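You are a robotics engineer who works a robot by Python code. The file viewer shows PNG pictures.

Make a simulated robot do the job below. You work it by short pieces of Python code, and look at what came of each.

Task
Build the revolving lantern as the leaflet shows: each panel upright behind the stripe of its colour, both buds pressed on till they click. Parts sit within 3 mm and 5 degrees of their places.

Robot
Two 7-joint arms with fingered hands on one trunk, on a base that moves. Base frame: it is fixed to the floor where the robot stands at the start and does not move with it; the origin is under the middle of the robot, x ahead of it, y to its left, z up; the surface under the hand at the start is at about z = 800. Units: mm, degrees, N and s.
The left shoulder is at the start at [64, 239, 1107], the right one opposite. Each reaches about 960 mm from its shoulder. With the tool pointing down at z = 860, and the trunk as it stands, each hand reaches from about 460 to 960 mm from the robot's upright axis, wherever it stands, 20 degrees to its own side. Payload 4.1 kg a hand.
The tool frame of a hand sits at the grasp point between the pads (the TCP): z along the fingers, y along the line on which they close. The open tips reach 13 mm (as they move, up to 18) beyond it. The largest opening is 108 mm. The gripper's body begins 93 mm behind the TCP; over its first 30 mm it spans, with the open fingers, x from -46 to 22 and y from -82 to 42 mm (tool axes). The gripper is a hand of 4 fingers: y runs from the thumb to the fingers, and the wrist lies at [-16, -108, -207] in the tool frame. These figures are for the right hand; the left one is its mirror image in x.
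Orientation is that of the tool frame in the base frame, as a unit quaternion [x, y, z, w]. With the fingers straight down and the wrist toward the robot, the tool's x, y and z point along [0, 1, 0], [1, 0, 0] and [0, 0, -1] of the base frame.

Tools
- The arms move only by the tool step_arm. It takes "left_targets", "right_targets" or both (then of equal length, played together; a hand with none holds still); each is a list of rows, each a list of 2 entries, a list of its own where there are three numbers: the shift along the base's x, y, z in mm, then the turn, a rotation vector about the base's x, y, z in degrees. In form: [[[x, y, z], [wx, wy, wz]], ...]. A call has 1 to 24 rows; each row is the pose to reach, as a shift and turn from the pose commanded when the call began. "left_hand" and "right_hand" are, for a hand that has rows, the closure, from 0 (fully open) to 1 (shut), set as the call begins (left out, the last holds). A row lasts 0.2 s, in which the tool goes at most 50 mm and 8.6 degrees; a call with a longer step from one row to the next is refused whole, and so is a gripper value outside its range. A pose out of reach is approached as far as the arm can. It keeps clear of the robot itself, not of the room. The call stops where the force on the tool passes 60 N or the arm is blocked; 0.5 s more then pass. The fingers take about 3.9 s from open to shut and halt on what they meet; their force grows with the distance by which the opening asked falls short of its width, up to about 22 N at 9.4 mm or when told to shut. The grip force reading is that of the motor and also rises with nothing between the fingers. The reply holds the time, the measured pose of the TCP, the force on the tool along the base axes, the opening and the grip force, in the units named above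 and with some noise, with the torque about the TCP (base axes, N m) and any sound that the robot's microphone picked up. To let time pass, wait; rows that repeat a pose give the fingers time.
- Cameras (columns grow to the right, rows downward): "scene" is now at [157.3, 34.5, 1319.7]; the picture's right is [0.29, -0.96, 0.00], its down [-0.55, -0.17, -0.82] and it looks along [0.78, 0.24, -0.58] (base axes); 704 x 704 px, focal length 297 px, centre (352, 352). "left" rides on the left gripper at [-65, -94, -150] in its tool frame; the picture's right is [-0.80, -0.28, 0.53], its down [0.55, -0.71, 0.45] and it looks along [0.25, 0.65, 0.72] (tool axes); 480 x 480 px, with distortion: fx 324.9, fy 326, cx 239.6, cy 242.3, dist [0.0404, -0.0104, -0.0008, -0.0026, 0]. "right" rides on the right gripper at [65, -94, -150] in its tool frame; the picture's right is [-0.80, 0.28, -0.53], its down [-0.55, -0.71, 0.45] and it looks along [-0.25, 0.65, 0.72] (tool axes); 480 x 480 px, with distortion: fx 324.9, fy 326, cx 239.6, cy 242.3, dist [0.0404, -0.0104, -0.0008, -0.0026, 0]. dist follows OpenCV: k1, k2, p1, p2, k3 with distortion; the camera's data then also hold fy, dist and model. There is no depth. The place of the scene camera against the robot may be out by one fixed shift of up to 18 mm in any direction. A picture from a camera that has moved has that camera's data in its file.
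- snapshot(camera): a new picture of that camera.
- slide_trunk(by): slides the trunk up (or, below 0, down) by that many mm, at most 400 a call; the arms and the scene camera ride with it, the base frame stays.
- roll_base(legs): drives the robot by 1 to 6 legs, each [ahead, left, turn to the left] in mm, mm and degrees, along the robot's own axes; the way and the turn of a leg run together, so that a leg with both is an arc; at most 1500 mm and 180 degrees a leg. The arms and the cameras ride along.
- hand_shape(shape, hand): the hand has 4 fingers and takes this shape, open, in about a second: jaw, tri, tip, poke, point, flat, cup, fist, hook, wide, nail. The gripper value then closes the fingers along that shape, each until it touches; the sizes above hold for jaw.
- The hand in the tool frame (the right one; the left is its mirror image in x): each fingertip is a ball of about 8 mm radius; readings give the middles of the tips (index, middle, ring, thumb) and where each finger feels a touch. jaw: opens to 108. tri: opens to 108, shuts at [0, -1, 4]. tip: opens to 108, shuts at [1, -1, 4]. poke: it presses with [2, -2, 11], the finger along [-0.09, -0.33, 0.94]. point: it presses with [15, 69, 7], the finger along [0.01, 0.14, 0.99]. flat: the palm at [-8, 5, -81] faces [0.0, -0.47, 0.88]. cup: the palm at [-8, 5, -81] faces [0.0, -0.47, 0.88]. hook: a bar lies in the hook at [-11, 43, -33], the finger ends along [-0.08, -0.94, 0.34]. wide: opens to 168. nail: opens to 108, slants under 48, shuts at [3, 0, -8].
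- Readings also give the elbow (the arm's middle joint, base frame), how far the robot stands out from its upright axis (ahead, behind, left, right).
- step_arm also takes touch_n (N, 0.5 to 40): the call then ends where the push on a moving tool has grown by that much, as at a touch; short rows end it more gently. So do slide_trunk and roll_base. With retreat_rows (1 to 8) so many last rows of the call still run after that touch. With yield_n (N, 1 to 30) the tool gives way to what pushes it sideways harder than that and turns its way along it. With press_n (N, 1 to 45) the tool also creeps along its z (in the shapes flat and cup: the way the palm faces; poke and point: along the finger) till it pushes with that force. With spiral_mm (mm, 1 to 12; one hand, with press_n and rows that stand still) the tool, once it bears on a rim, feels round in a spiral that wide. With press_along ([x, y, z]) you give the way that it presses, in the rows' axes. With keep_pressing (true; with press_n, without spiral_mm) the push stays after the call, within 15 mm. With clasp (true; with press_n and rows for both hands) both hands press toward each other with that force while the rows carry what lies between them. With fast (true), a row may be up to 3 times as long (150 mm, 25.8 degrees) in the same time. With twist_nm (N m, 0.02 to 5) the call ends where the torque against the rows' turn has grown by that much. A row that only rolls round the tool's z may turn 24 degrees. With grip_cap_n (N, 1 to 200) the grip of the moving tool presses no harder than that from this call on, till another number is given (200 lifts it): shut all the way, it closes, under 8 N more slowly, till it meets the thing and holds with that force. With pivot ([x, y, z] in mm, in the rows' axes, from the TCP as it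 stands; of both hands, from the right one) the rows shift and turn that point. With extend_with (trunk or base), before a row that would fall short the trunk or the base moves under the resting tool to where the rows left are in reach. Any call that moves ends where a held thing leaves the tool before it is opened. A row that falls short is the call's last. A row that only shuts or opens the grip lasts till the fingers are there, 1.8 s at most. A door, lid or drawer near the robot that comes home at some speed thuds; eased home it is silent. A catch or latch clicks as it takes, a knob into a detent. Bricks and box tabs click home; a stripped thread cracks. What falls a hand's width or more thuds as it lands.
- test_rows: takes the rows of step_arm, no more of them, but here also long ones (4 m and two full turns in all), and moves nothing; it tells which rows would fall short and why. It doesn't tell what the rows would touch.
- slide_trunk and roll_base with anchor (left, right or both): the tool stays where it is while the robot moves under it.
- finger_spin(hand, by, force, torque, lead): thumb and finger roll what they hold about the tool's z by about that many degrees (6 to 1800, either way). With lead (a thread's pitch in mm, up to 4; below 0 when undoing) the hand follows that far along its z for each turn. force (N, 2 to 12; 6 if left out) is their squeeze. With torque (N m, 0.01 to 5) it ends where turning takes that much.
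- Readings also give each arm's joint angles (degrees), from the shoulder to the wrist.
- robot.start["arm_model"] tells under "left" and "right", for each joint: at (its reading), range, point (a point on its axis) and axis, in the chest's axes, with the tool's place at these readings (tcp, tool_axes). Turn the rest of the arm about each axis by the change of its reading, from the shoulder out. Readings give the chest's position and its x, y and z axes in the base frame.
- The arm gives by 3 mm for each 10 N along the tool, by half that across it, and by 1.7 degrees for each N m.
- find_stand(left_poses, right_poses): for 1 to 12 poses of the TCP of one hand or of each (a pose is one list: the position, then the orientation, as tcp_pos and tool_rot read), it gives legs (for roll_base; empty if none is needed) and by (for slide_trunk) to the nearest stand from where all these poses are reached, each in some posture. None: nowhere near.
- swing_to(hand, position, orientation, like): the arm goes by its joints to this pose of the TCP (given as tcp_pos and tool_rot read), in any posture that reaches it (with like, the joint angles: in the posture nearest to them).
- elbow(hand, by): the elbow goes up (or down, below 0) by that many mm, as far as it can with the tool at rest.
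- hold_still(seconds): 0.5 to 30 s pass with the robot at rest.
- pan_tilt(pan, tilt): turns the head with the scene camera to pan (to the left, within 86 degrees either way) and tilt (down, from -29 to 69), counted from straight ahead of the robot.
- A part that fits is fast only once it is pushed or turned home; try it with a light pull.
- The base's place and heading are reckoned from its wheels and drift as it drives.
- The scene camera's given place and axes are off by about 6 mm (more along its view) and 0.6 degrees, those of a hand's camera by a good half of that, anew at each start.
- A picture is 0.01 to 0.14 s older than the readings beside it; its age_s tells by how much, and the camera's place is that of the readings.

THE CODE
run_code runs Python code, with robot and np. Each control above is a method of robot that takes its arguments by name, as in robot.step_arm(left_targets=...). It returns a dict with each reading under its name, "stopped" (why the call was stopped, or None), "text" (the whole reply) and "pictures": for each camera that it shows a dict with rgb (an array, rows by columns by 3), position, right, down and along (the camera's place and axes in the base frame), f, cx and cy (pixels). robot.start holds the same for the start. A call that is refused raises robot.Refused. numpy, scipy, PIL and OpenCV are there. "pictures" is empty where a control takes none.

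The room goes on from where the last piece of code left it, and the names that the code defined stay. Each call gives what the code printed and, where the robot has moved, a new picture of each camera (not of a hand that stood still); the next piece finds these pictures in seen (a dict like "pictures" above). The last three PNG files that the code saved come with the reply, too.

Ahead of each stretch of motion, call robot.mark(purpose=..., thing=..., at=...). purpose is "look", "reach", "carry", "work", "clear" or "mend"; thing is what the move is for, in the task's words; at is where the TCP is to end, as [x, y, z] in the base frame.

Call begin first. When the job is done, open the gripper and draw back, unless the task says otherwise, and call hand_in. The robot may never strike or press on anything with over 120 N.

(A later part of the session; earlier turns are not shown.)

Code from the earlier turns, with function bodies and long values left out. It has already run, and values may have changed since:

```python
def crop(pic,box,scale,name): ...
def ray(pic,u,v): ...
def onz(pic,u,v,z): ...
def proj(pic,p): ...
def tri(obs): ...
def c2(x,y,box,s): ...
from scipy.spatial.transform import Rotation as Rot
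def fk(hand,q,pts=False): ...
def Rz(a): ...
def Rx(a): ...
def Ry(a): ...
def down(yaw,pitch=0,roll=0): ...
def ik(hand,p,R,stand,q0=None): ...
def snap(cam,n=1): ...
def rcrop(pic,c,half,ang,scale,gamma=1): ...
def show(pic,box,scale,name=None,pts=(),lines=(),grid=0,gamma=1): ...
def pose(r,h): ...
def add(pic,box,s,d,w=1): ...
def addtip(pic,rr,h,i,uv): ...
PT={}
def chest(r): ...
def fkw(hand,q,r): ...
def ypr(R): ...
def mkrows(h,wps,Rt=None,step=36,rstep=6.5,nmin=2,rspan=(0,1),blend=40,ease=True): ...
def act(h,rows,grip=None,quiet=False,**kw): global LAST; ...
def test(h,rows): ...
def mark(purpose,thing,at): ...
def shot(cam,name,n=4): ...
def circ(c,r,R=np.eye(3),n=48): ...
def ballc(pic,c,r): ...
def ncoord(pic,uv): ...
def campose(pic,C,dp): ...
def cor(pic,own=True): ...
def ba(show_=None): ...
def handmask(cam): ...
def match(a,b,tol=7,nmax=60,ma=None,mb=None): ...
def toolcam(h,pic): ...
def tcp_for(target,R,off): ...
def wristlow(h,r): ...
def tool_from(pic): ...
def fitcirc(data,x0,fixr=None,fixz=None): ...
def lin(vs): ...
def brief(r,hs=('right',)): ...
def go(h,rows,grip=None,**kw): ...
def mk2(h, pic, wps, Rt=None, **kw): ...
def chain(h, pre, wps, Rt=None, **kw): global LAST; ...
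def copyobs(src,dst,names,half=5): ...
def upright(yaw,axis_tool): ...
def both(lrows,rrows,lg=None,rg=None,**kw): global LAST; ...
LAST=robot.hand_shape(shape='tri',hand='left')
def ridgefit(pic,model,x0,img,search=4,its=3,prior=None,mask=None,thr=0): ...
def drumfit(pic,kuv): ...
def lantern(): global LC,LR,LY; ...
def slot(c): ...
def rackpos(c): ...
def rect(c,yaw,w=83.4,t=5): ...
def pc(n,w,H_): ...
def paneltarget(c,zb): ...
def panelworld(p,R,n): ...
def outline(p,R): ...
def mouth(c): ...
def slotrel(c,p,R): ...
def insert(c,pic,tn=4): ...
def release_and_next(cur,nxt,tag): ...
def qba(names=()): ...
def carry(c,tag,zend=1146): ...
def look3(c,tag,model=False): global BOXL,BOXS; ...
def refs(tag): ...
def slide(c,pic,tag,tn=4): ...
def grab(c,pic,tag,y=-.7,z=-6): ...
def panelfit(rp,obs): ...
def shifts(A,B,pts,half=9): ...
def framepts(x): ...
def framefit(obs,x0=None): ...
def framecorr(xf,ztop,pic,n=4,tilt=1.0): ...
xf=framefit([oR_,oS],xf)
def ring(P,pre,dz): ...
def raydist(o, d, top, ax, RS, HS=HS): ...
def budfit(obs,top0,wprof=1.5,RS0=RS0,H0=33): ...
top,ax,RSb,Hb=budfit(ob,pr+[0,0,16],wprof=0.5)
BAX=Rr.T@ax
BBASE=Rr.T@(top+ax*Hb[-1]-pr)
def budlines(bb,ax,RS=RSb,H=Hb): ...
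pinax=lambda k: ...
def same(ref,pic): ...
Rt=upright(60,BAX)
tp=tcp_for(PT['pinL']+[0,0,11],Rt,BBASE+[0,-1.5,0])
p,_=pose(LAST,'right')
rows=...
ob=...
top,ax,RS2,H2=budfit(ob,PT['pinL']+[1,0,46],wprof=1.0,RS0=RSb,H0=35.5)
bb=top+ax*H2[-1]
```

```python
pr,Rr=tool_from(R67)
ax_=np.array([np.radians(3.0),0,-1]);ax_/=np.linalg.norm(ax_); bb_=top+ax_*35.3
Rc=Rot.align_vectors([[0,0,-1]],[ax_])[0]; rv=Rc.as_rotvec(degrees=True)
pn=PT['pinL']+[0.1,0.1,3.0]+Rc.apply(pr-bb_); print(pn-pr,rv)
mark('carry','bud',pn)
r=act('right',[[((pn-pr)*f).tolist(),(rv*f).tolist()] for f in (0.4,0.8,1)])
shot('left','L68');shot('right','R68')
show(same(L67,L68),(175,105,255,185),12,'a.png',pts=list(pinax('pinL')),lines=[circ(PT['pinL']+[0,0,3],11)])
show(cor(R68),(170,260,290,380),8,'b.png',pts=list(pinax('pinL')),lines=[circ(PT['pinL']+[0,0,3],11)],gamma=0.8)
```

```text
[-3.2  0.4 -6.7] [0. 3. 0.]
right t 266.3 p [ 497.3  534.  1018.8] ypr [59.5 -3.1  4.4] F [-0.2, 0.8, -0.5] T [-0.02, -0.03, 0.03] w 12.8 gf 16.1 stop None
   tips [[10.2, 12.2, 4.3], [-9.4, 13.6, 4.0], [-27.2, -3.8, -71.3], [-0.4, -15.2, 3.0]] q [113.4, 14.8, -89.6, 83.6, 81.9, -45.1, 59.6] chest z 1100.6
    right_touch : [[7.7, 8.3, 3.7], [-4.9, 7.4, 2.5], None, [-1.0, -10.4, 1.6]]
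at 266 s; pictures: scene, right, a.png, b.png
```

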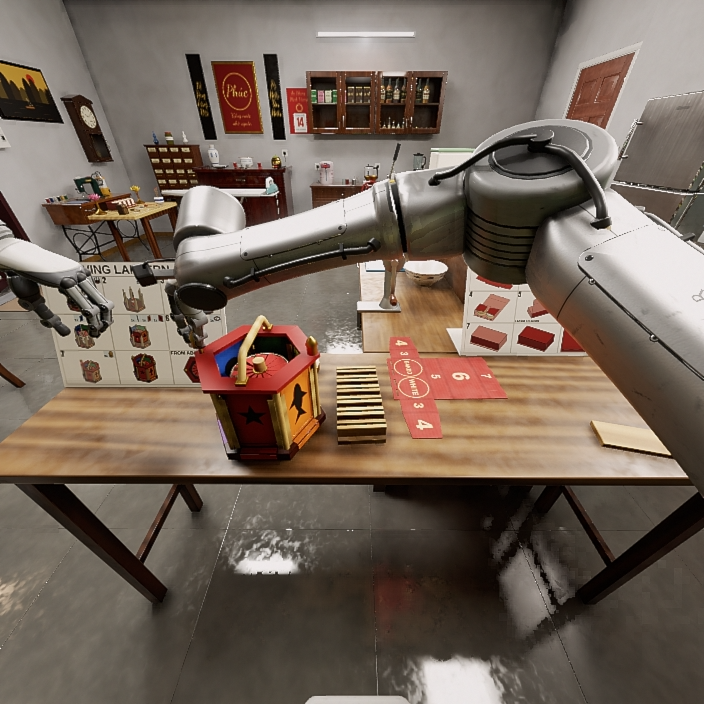

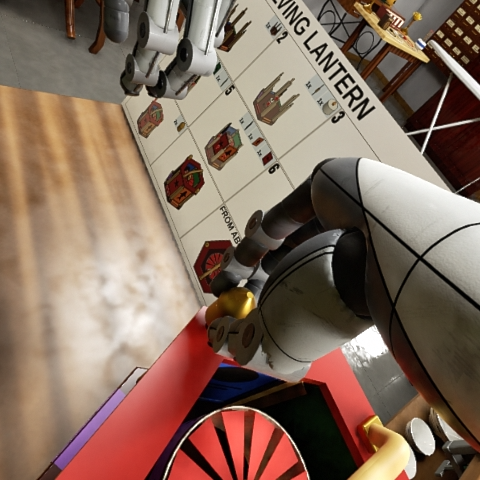

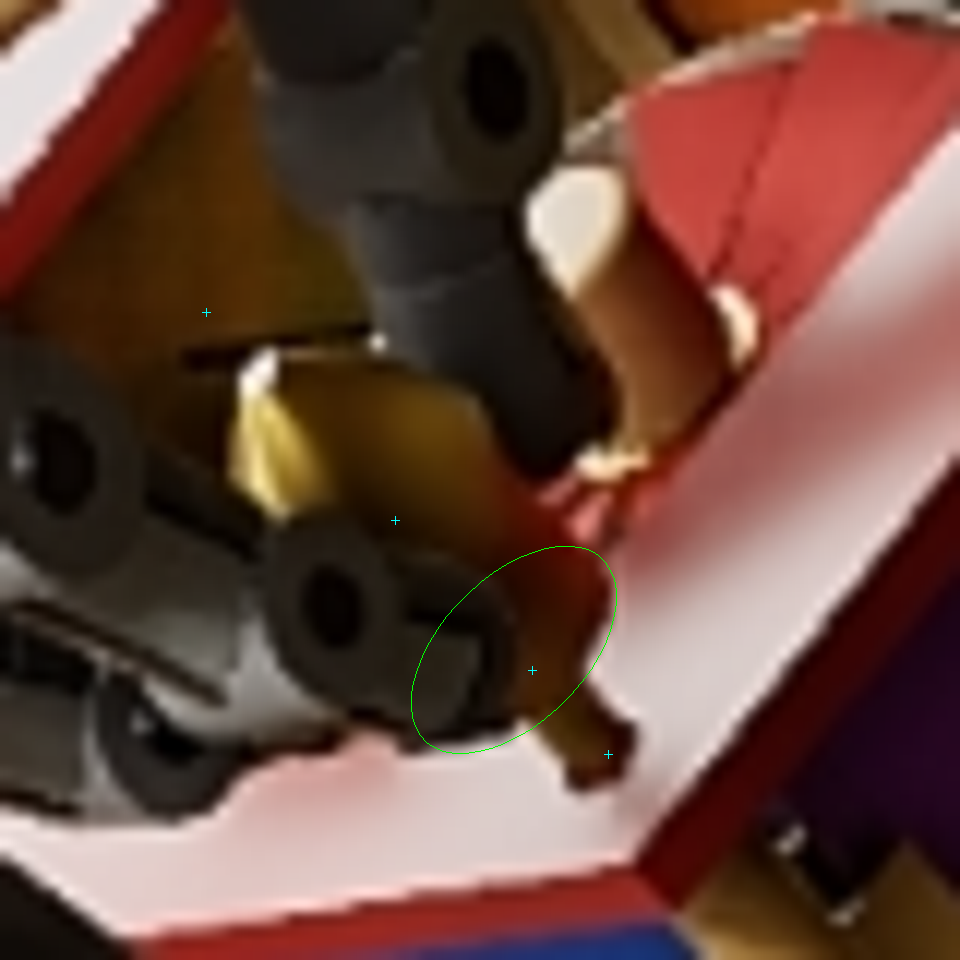

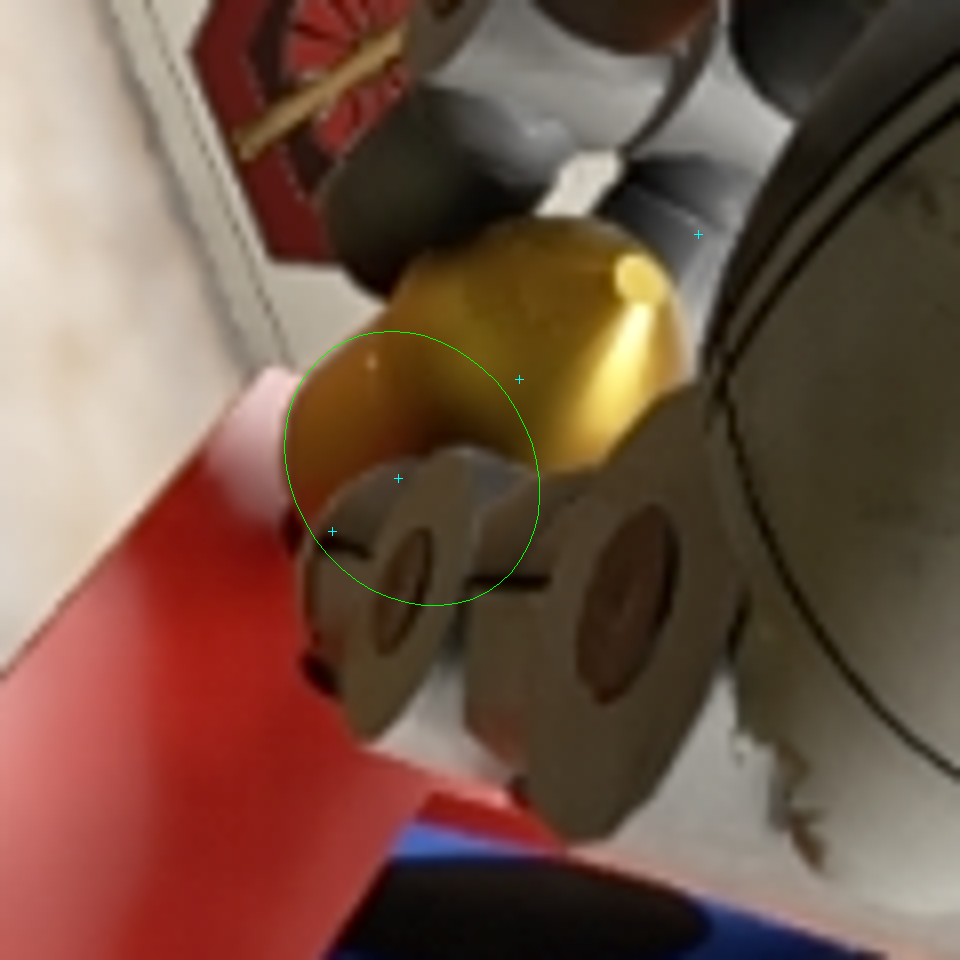

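```python
p,_=pose(LAST,'right')
mark('work','bud',p+[0,0,-16])
r=act('right',lin([[0.1,0.3,-z] for z in (2,4.5,7,9.5,12,14,15.5,16.7,17.9,19,20)]),touch_n=6)
shot('left','L69');shot('right','R69')
show(same(L67,L69),(175,105,255,185),12,'a.png',pts=list(pinax('pinL')),lines=[circ(PT['pinL']+[0,0,-12],11)])
show(cor(R69),(170,260,290,380),8,'b.png',pts=list(pinax('pinL')),lines=[circ(PT['pinL']+[0,0,-12],11)],gamma=0.8)
```

```text
right t 269.0 p [ 497.7  534.4 1002.3] ypr [59.6 -3.   4.2] F [0.0, -1.1, 1.5] T [0.0, -0.03, 0.02] w 12.9 gf 16.2 stop stopped in row 11 (right hand): the force on the tool changed by as much as was asked; the commanded pose now lies on the row's line, as far along as the tool got
   tips [[10.1, 10.5, 4.5], [-10.0, 11.5, 3.7], [-27.2, -3.8, -71.3], [-0.4, -15.2, 3.0]] q [112.1, 14.3, -90.3, 83.8, 79.8, -44.5, 60.8] chest z 1100.6
    right_touch : [[6.1, 6.3, 2.9], [-6.8, 8.5, 3.3], None, [-1.0, -9.6, 2.0]]
    heard : snap
at 269 s; pictures: scene, right, a.png, b.png
```

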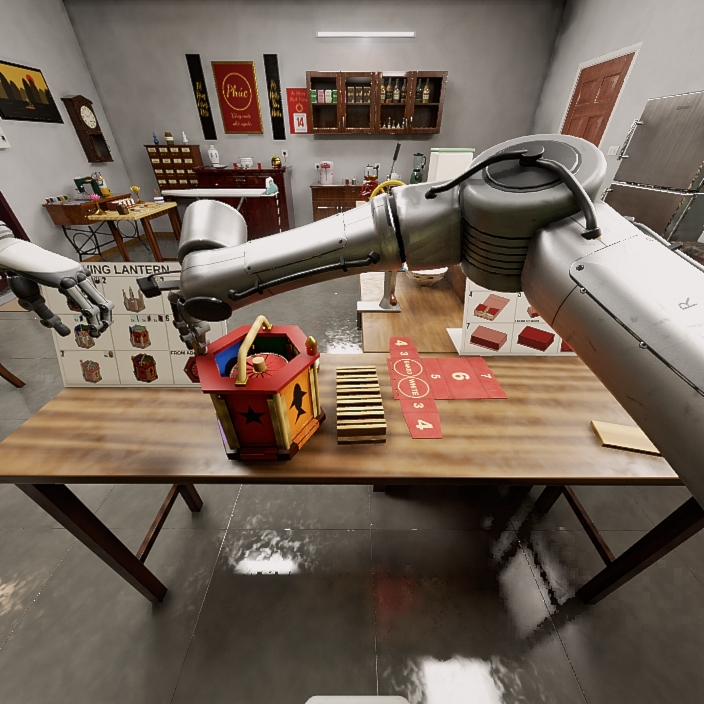

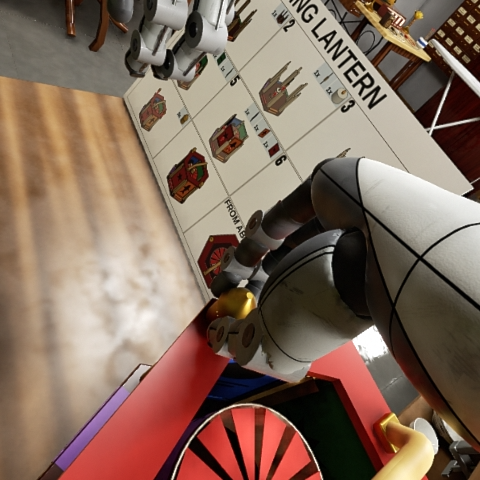

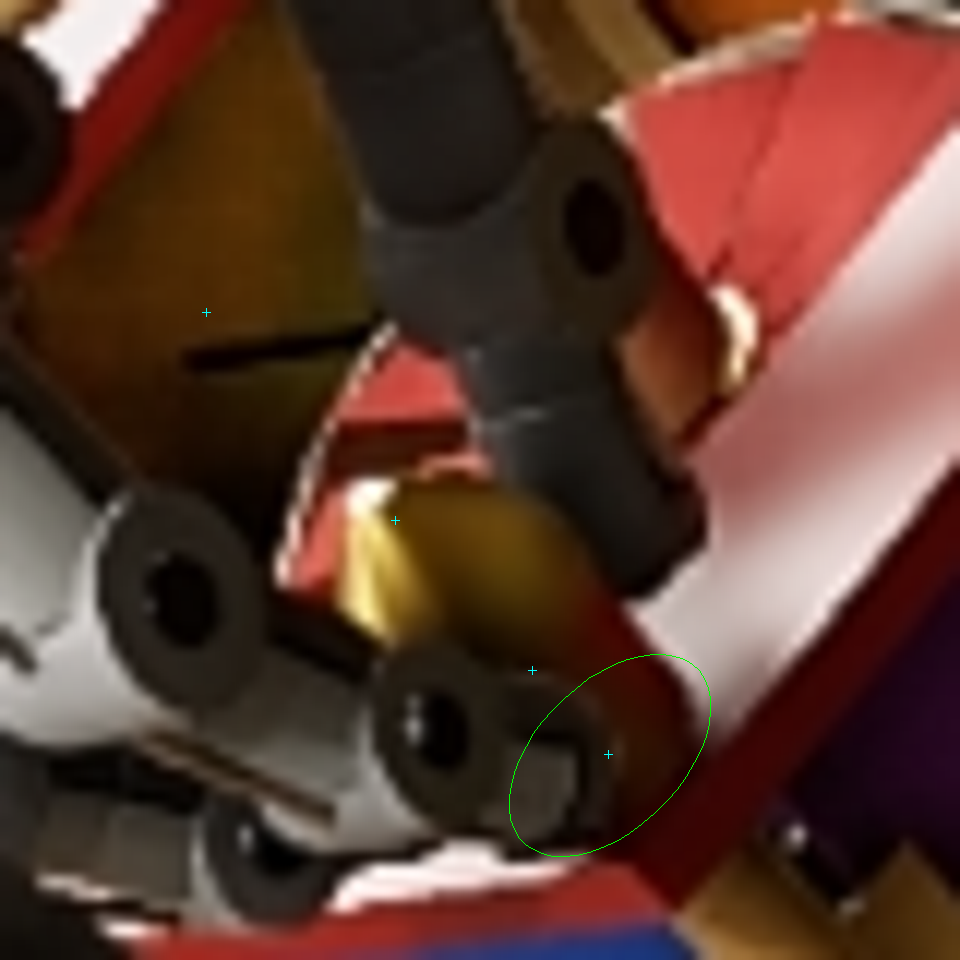

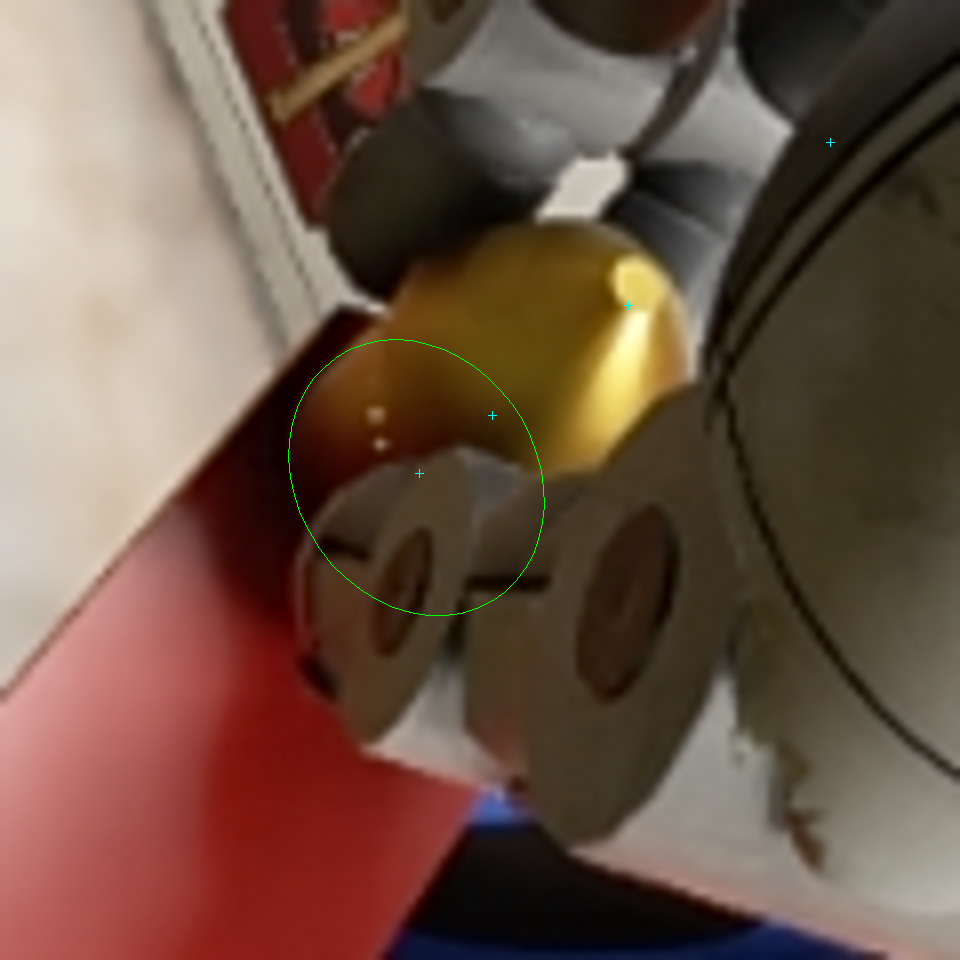

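```python
r=act('right',lin([[0,0,1.2],[0,0,2.2],[0,0,2.2],[0,0,2.2]]))
shot('left','L70')
show(same(L67,L70),(175,105,255,185),12,'a.png',pts=list(pinax('pinL')),lines=[circ(PT['pinL']+[0,0,-12],11)])
```

```text
right t 270.3 p [ 497.6  534.4 1002.7] ypr [59.6 -3.   4.2] F [2.0, -0.7, -4.5] T [0.03, -0.06, 0.01] w 12.8 gf 16.1 stop None
   tips [[10.1, 10.5, 4.5], [-10.0, 11.5, 3.7], [-27.2, -3.8, -71.3], [0.2, -16.0, 3.3]] q [112.2, 14.4, -90.2, 84.1, 79.6, -44.6, 61.0] chest z 1101.0
    left_mean force : [0.1, 0.03, -0.12]
    right_mean force : [2.02, -0.62, -3.71]
    right_touch : [[6.1, 6.3, 2.9], [-7.2, 7.8, 3.0], None, [-0.9, -10.1, 1.7]]
at 270 s; pictures: scene, a.png
```

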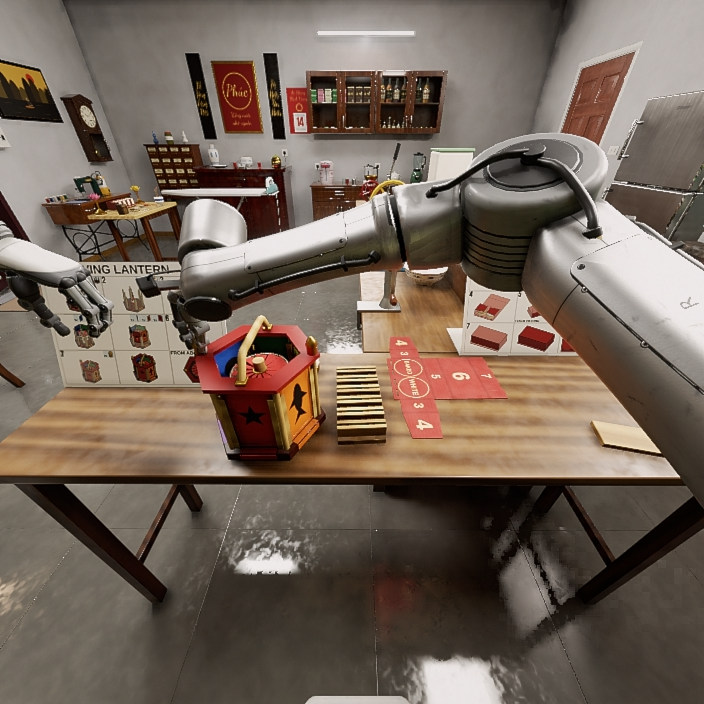

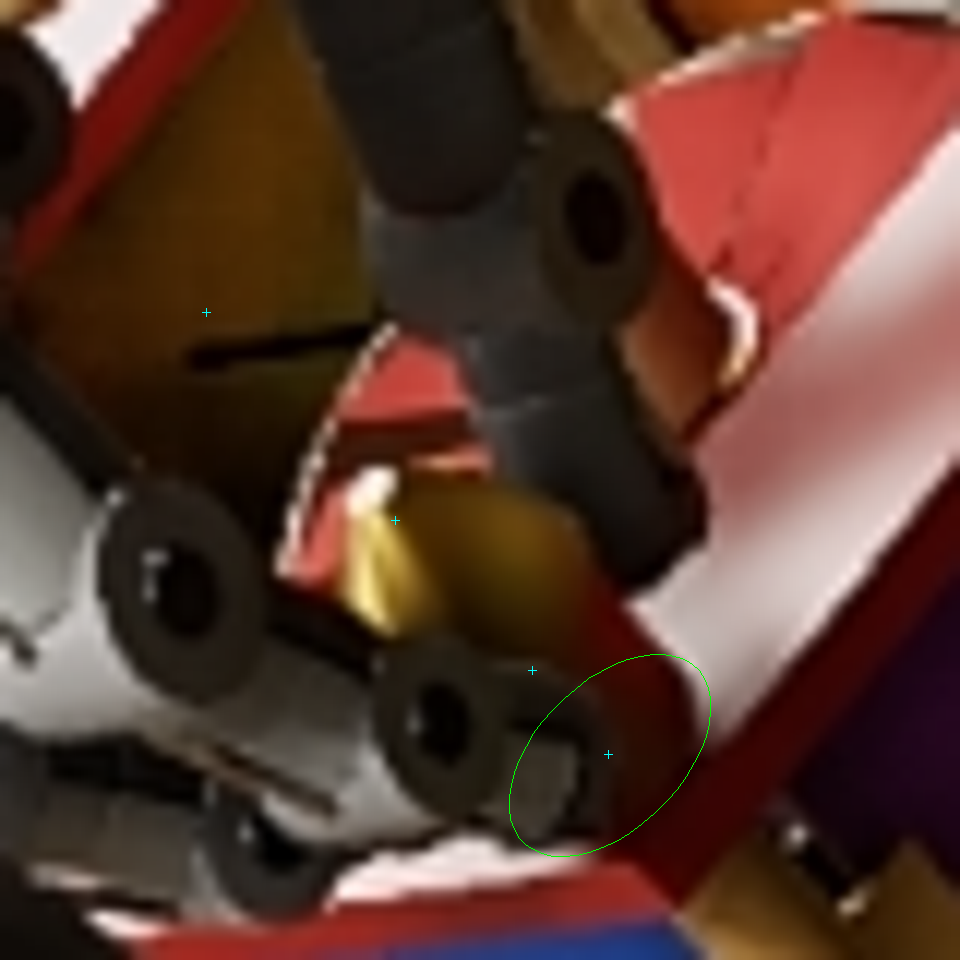

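```python
end=np.array([545,215,1075.])
mark('clear','bud',end)
r=act('right',lin([[0.2,0,-1.7]]*4),grip=0.55)
p,_=pose(LAST,'right')
rows=mkrows('right',[p+[0,0,80],[520,400,1088],end],down(57),step=36,rspan=(0.2,1),blend=25)
print(np.round(np.array([x[0] for x in rows])+p))
r=go('right',rows,grip=0.0)
shot('left','L71');shot('right','R71');shot('scene','S71')
show(L71,(140,30,360,260),5,'a.png');show(R71,(0,0,300,330),3.5,'b.png');show(S71,(180,305,340,470),6.5,'c.png')
```

```text
right t 271.6 p [ 496.3  536.  1004.1] ypr [59.6 -3.   4.3] F [-0.5, 0.6, -0.4] T [0.0, 0.02, -0.02] w 44.0 gf 0.1 stop None
   tips [[9.9, 30.2, 4.1], [-10.1, 30.9, 3.7], [-27.6, -6.5, -62.9], [-3.4, -31.6, 3.3]] q [112.1, 14.3, -90.1, 84.0, 79.7, -44.6, 60.9] chest z 1099.6
    left_mean force : [-0.04, -0.14, 0.12]
    right_mean force : [0.84, -0.03, -0.53]
[[ 496.  536. 1018.]
 [ 496.  536. 1046.]
 [ 498.  529. 1079.]
 [ 503.  496. 1085.]
 [ 509.  462. 1086.]
 [ 515.  428. 1087.]
 [ 521.  394. 1087.]
 [ 526.  359. 1085.]
 [ 530.  325. 1083.]
 [ 535.  291. 1080.]
 [ 539.  256. 1078.]
 [ 543.  229. 1076.]
 [ 545.  215. 1075.]]
right t 274.7 p [ 545.9  213.9 1074.8] ypr [57.1 -0.1  0.4] F [0.0, 0.1, -0.1] T [-0.02, 0.01, -0.03] w 104.5 gf 0.0 stop None
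   tips [[10.3, 61.0, 4.2], [-9.8, 61.6, 3.4], [-27.6, -7.6, -60.4], [-7.7, -62.1, 1.8]] q [112.1, 61.2, -88.7, 123.5, 86.7, -50.4, 50.8] chest z 1100.1
at 275 s; pictures: scene, right, a.png, b.png, c.png
```

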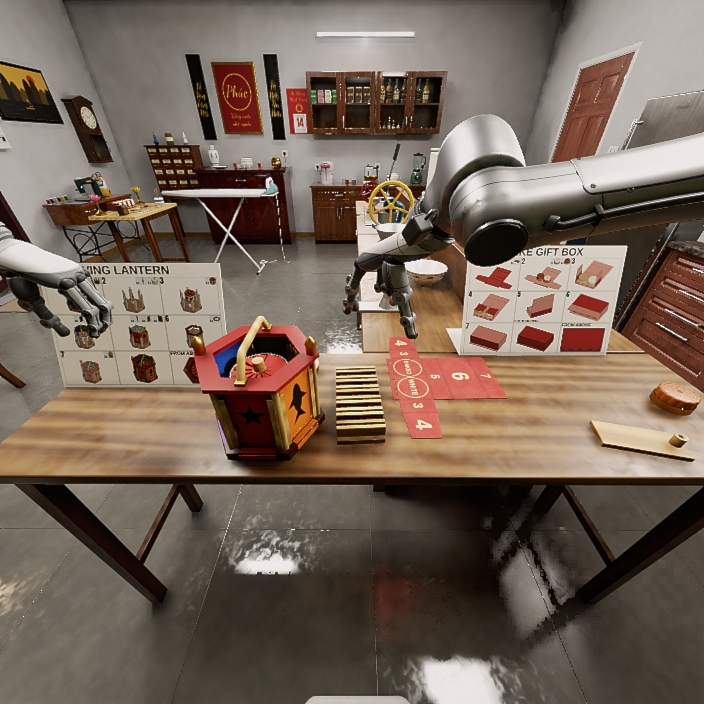

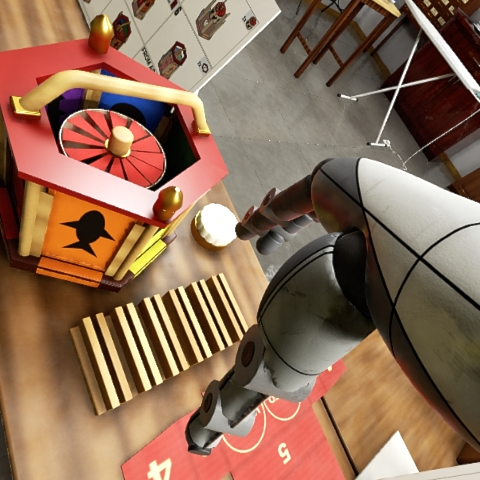

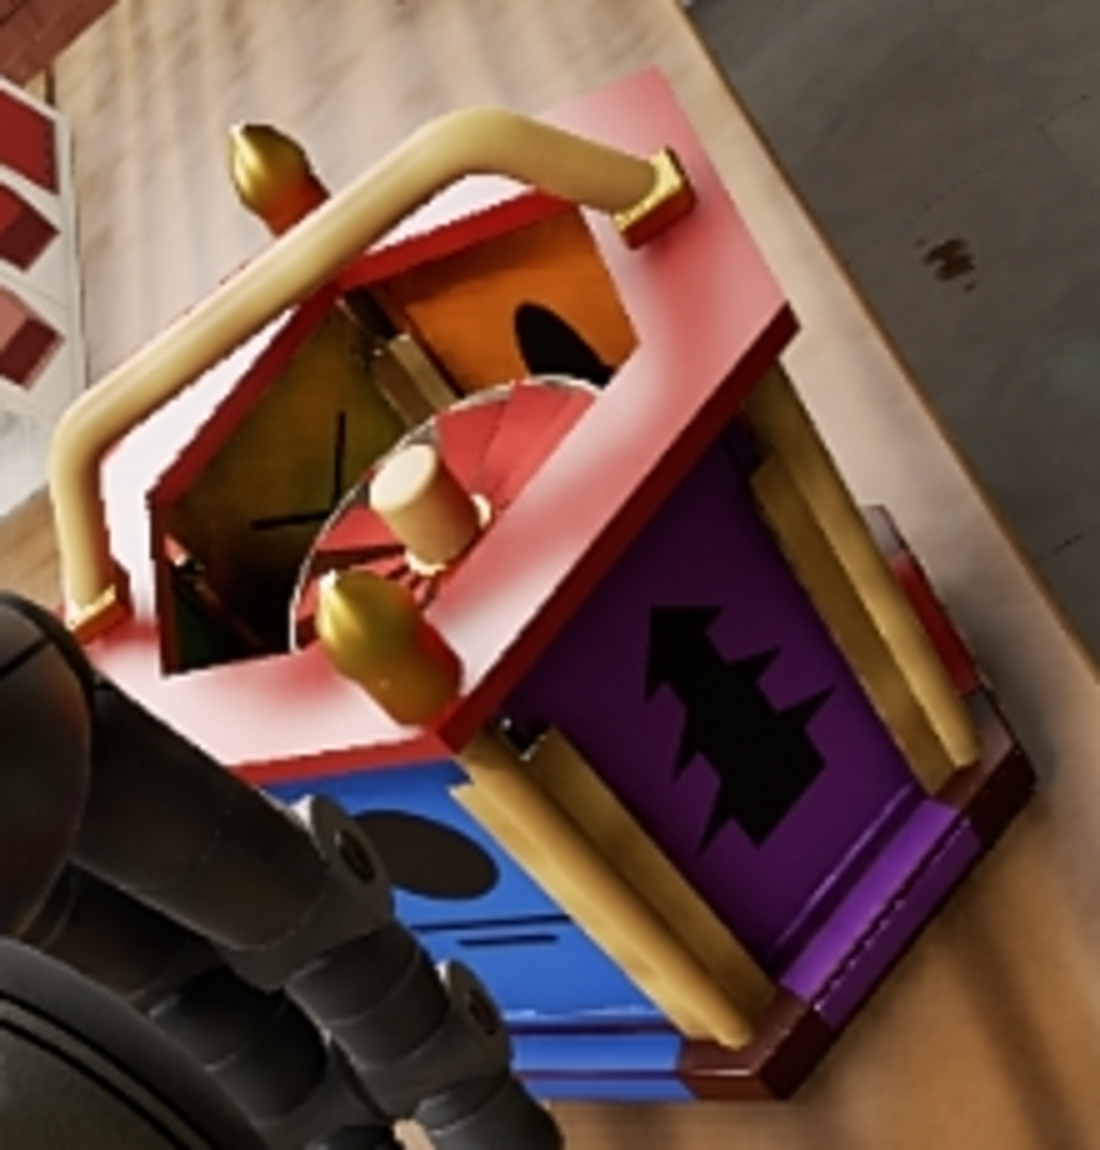

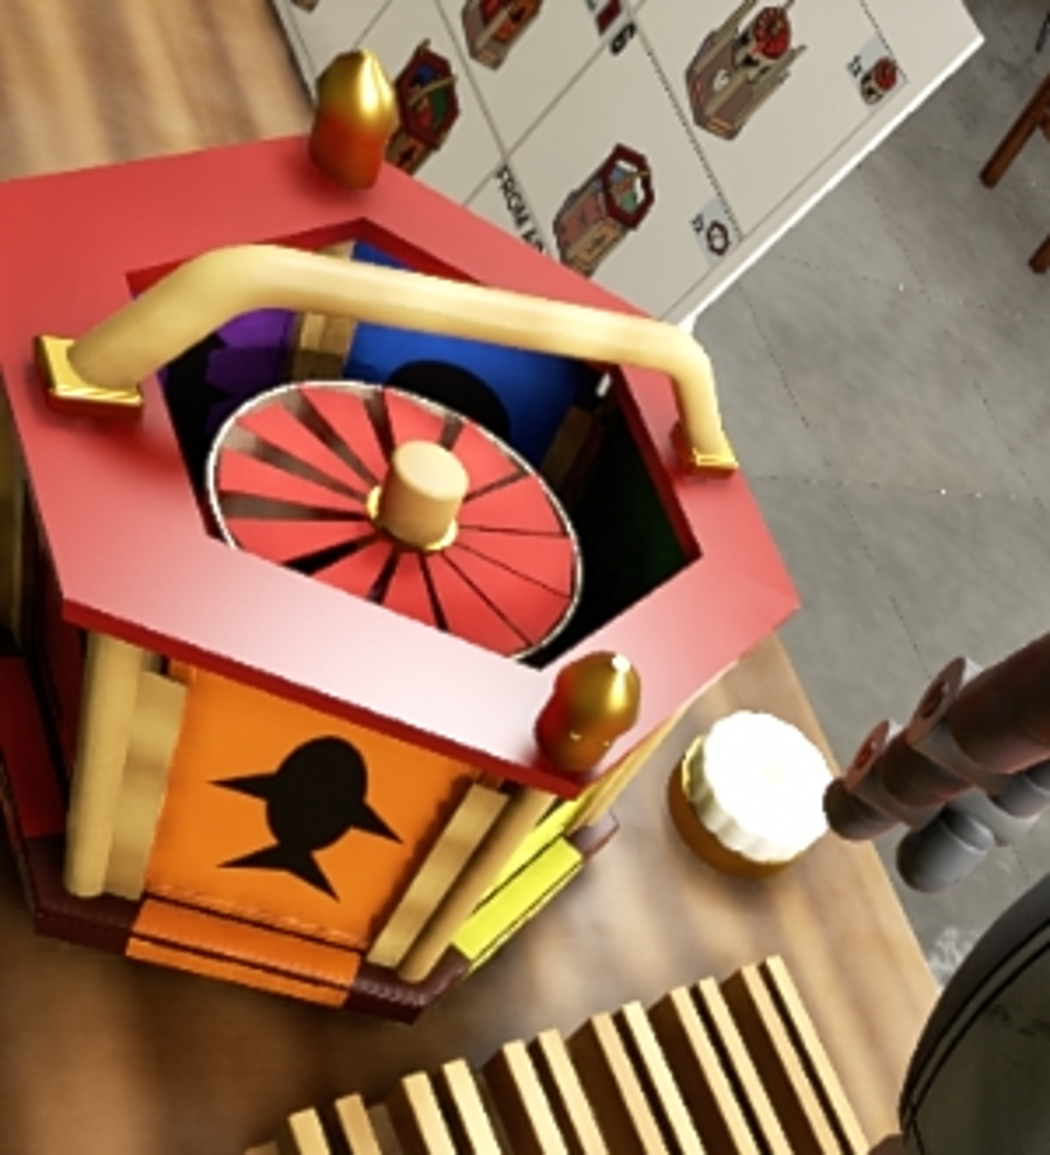

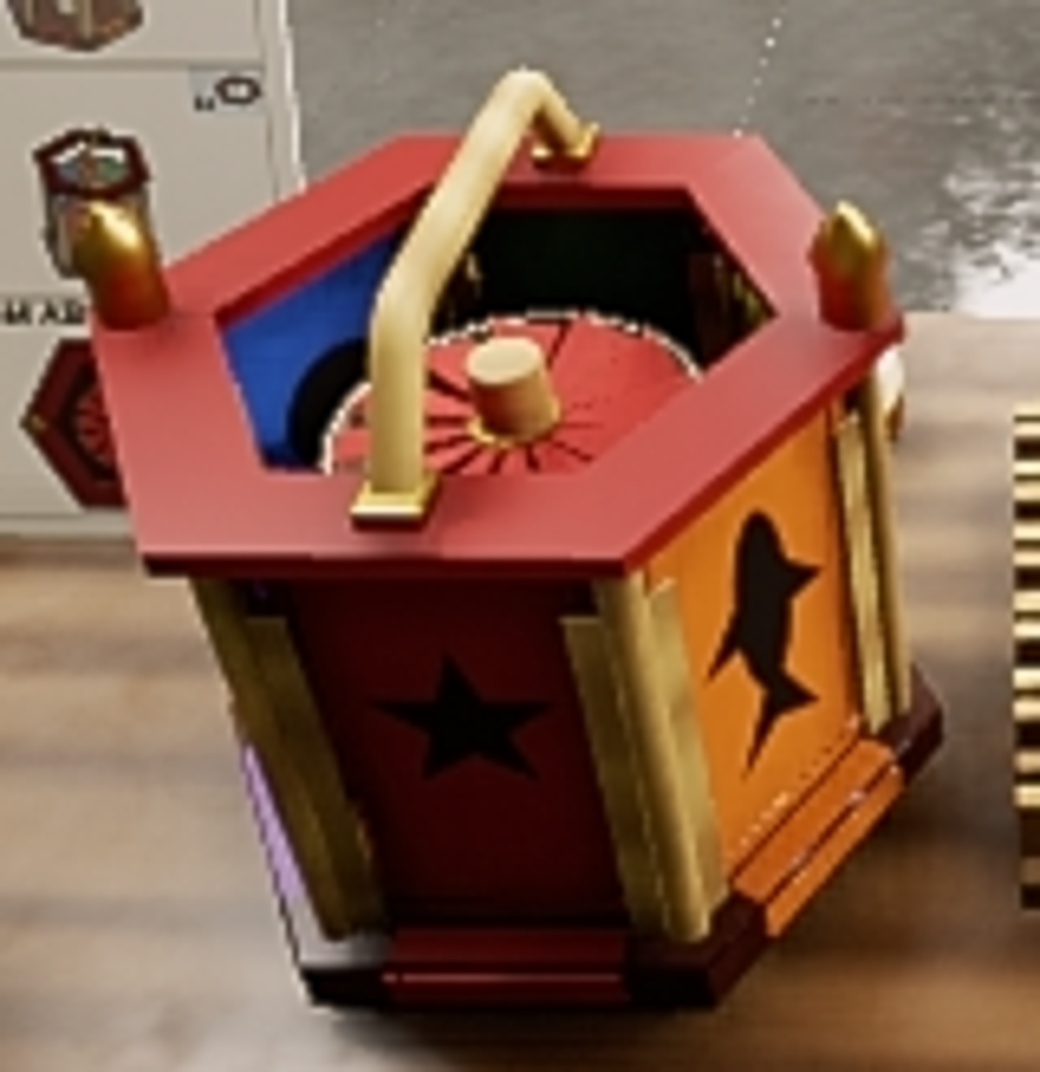

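```python
add(L71,(140,30),5,{'eBudL':(327,579),'eBudR':(237,128),'eKnob':(404,476),'toL':(439,735),'tiBR':(146,493),'tiBL':(165,675),'purB':(777,978),'toFL':(788,300),'toFR':(655,64),'tiFL':(638,343)})
add(R71,(0,0),3.5,{'eBudL':(366,54),'eBudR':(622,662),'eKnob':(430,471),'tiL':(362,218),'tiBR':(703,554),'tiR':(537,673),'tiFR':(208,533),'tiFL':(127,272),'toFR':(63,599)})
add(S71,(180,305),6.5,{'eBudL':(97,206),'eBudR':(843,207),'eKnob':(504,361),'tiL':(213,319),'tiBR':(686,187),'tiR':(777,314),'tiFL':(264,470),'toFR':(626,560),'toFL':(141,556)})
qba(['eBudL','eBudR','eKnob','tiL','tiR','tiBR','tiFL','tiFR'])
print('budL-pinL',PT['eBudL']-PT['pinL'],'budR-pinR',PT['eBudR']-PT['pinR'],'knob-centre',PT['eKnob'][:2]-LC[:2])
xf=framefit([(L71,(140,30),5,{'oL':(439,735),'iBR':(146,493),'iBL':(165,675),'oFL':(788,300),'oFR':(655,64),'iFL':(638,343)}),
 (R71,(0,0),3.5,{'iL':(362,218),'iBR':(703,554),'iR':(537,673),'iFR':(208,533),'iFL':(127,272),'oFR':(63,599),'oBR':(802,604),'oR':(578,789)}),
 (S71,(180,305),6.5,{'iL':(213,319),'iBR':(686,187),'iR':(777,314),'iFL':(264,470),'oFR':(626,560),'oFL':(141,556)})],xf)
```

```text
R71 [-0.21, -0.39, -0.12, -0.1, 0.05, 0.04]
  S71 [0.1, 0.03, 0.04, 0.01, -0.01, -0.02]
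eBudL [ 499.1  535.  1021.1] [0.2 0.4 0.5]
eBudR [ 550.   335.  1021.1] [0.3 0.1 0.2]
eKnob [524.  435.  968.5] [0.1 0.1 0.2]
tiL [504.7 514.8 984.3] [0.6 0.4 0.2 0.1 0.6]
tiR [543.7 355.3 985.2] [0.4 0.5 0.8 0.4]
tiBR [602.9 411.9 985.1] [0.4 0.2 0.3 0.2 0.6 0.2]
tiFL [446.2 457.5 986. ] [0.1 0.2 0.3 0.3]
tiFR [464.7 376.6 988.2] [0.4 0.6]
lantern [524.2 434.7   0. ] yaw 14.09 R 103.37
budL-pinL [-0.   0.1 24.1] budR-pinR [ 0.6  0.6 24.4] knob-centre [-0.2  0.4]
fit [524.1 434.6 985.3  13.7   0.1   0.  118.1  81.3 103.5] rms 0.46 max 1.4
holeL-pinL [  0.5   0.2 -11.6] holeR-pinR [ -0.7  -0.4 -11.5]
at 275 s; pictures: none, as the robot has not moved
```

Request:
hand_in()

```text
Handed in.
```

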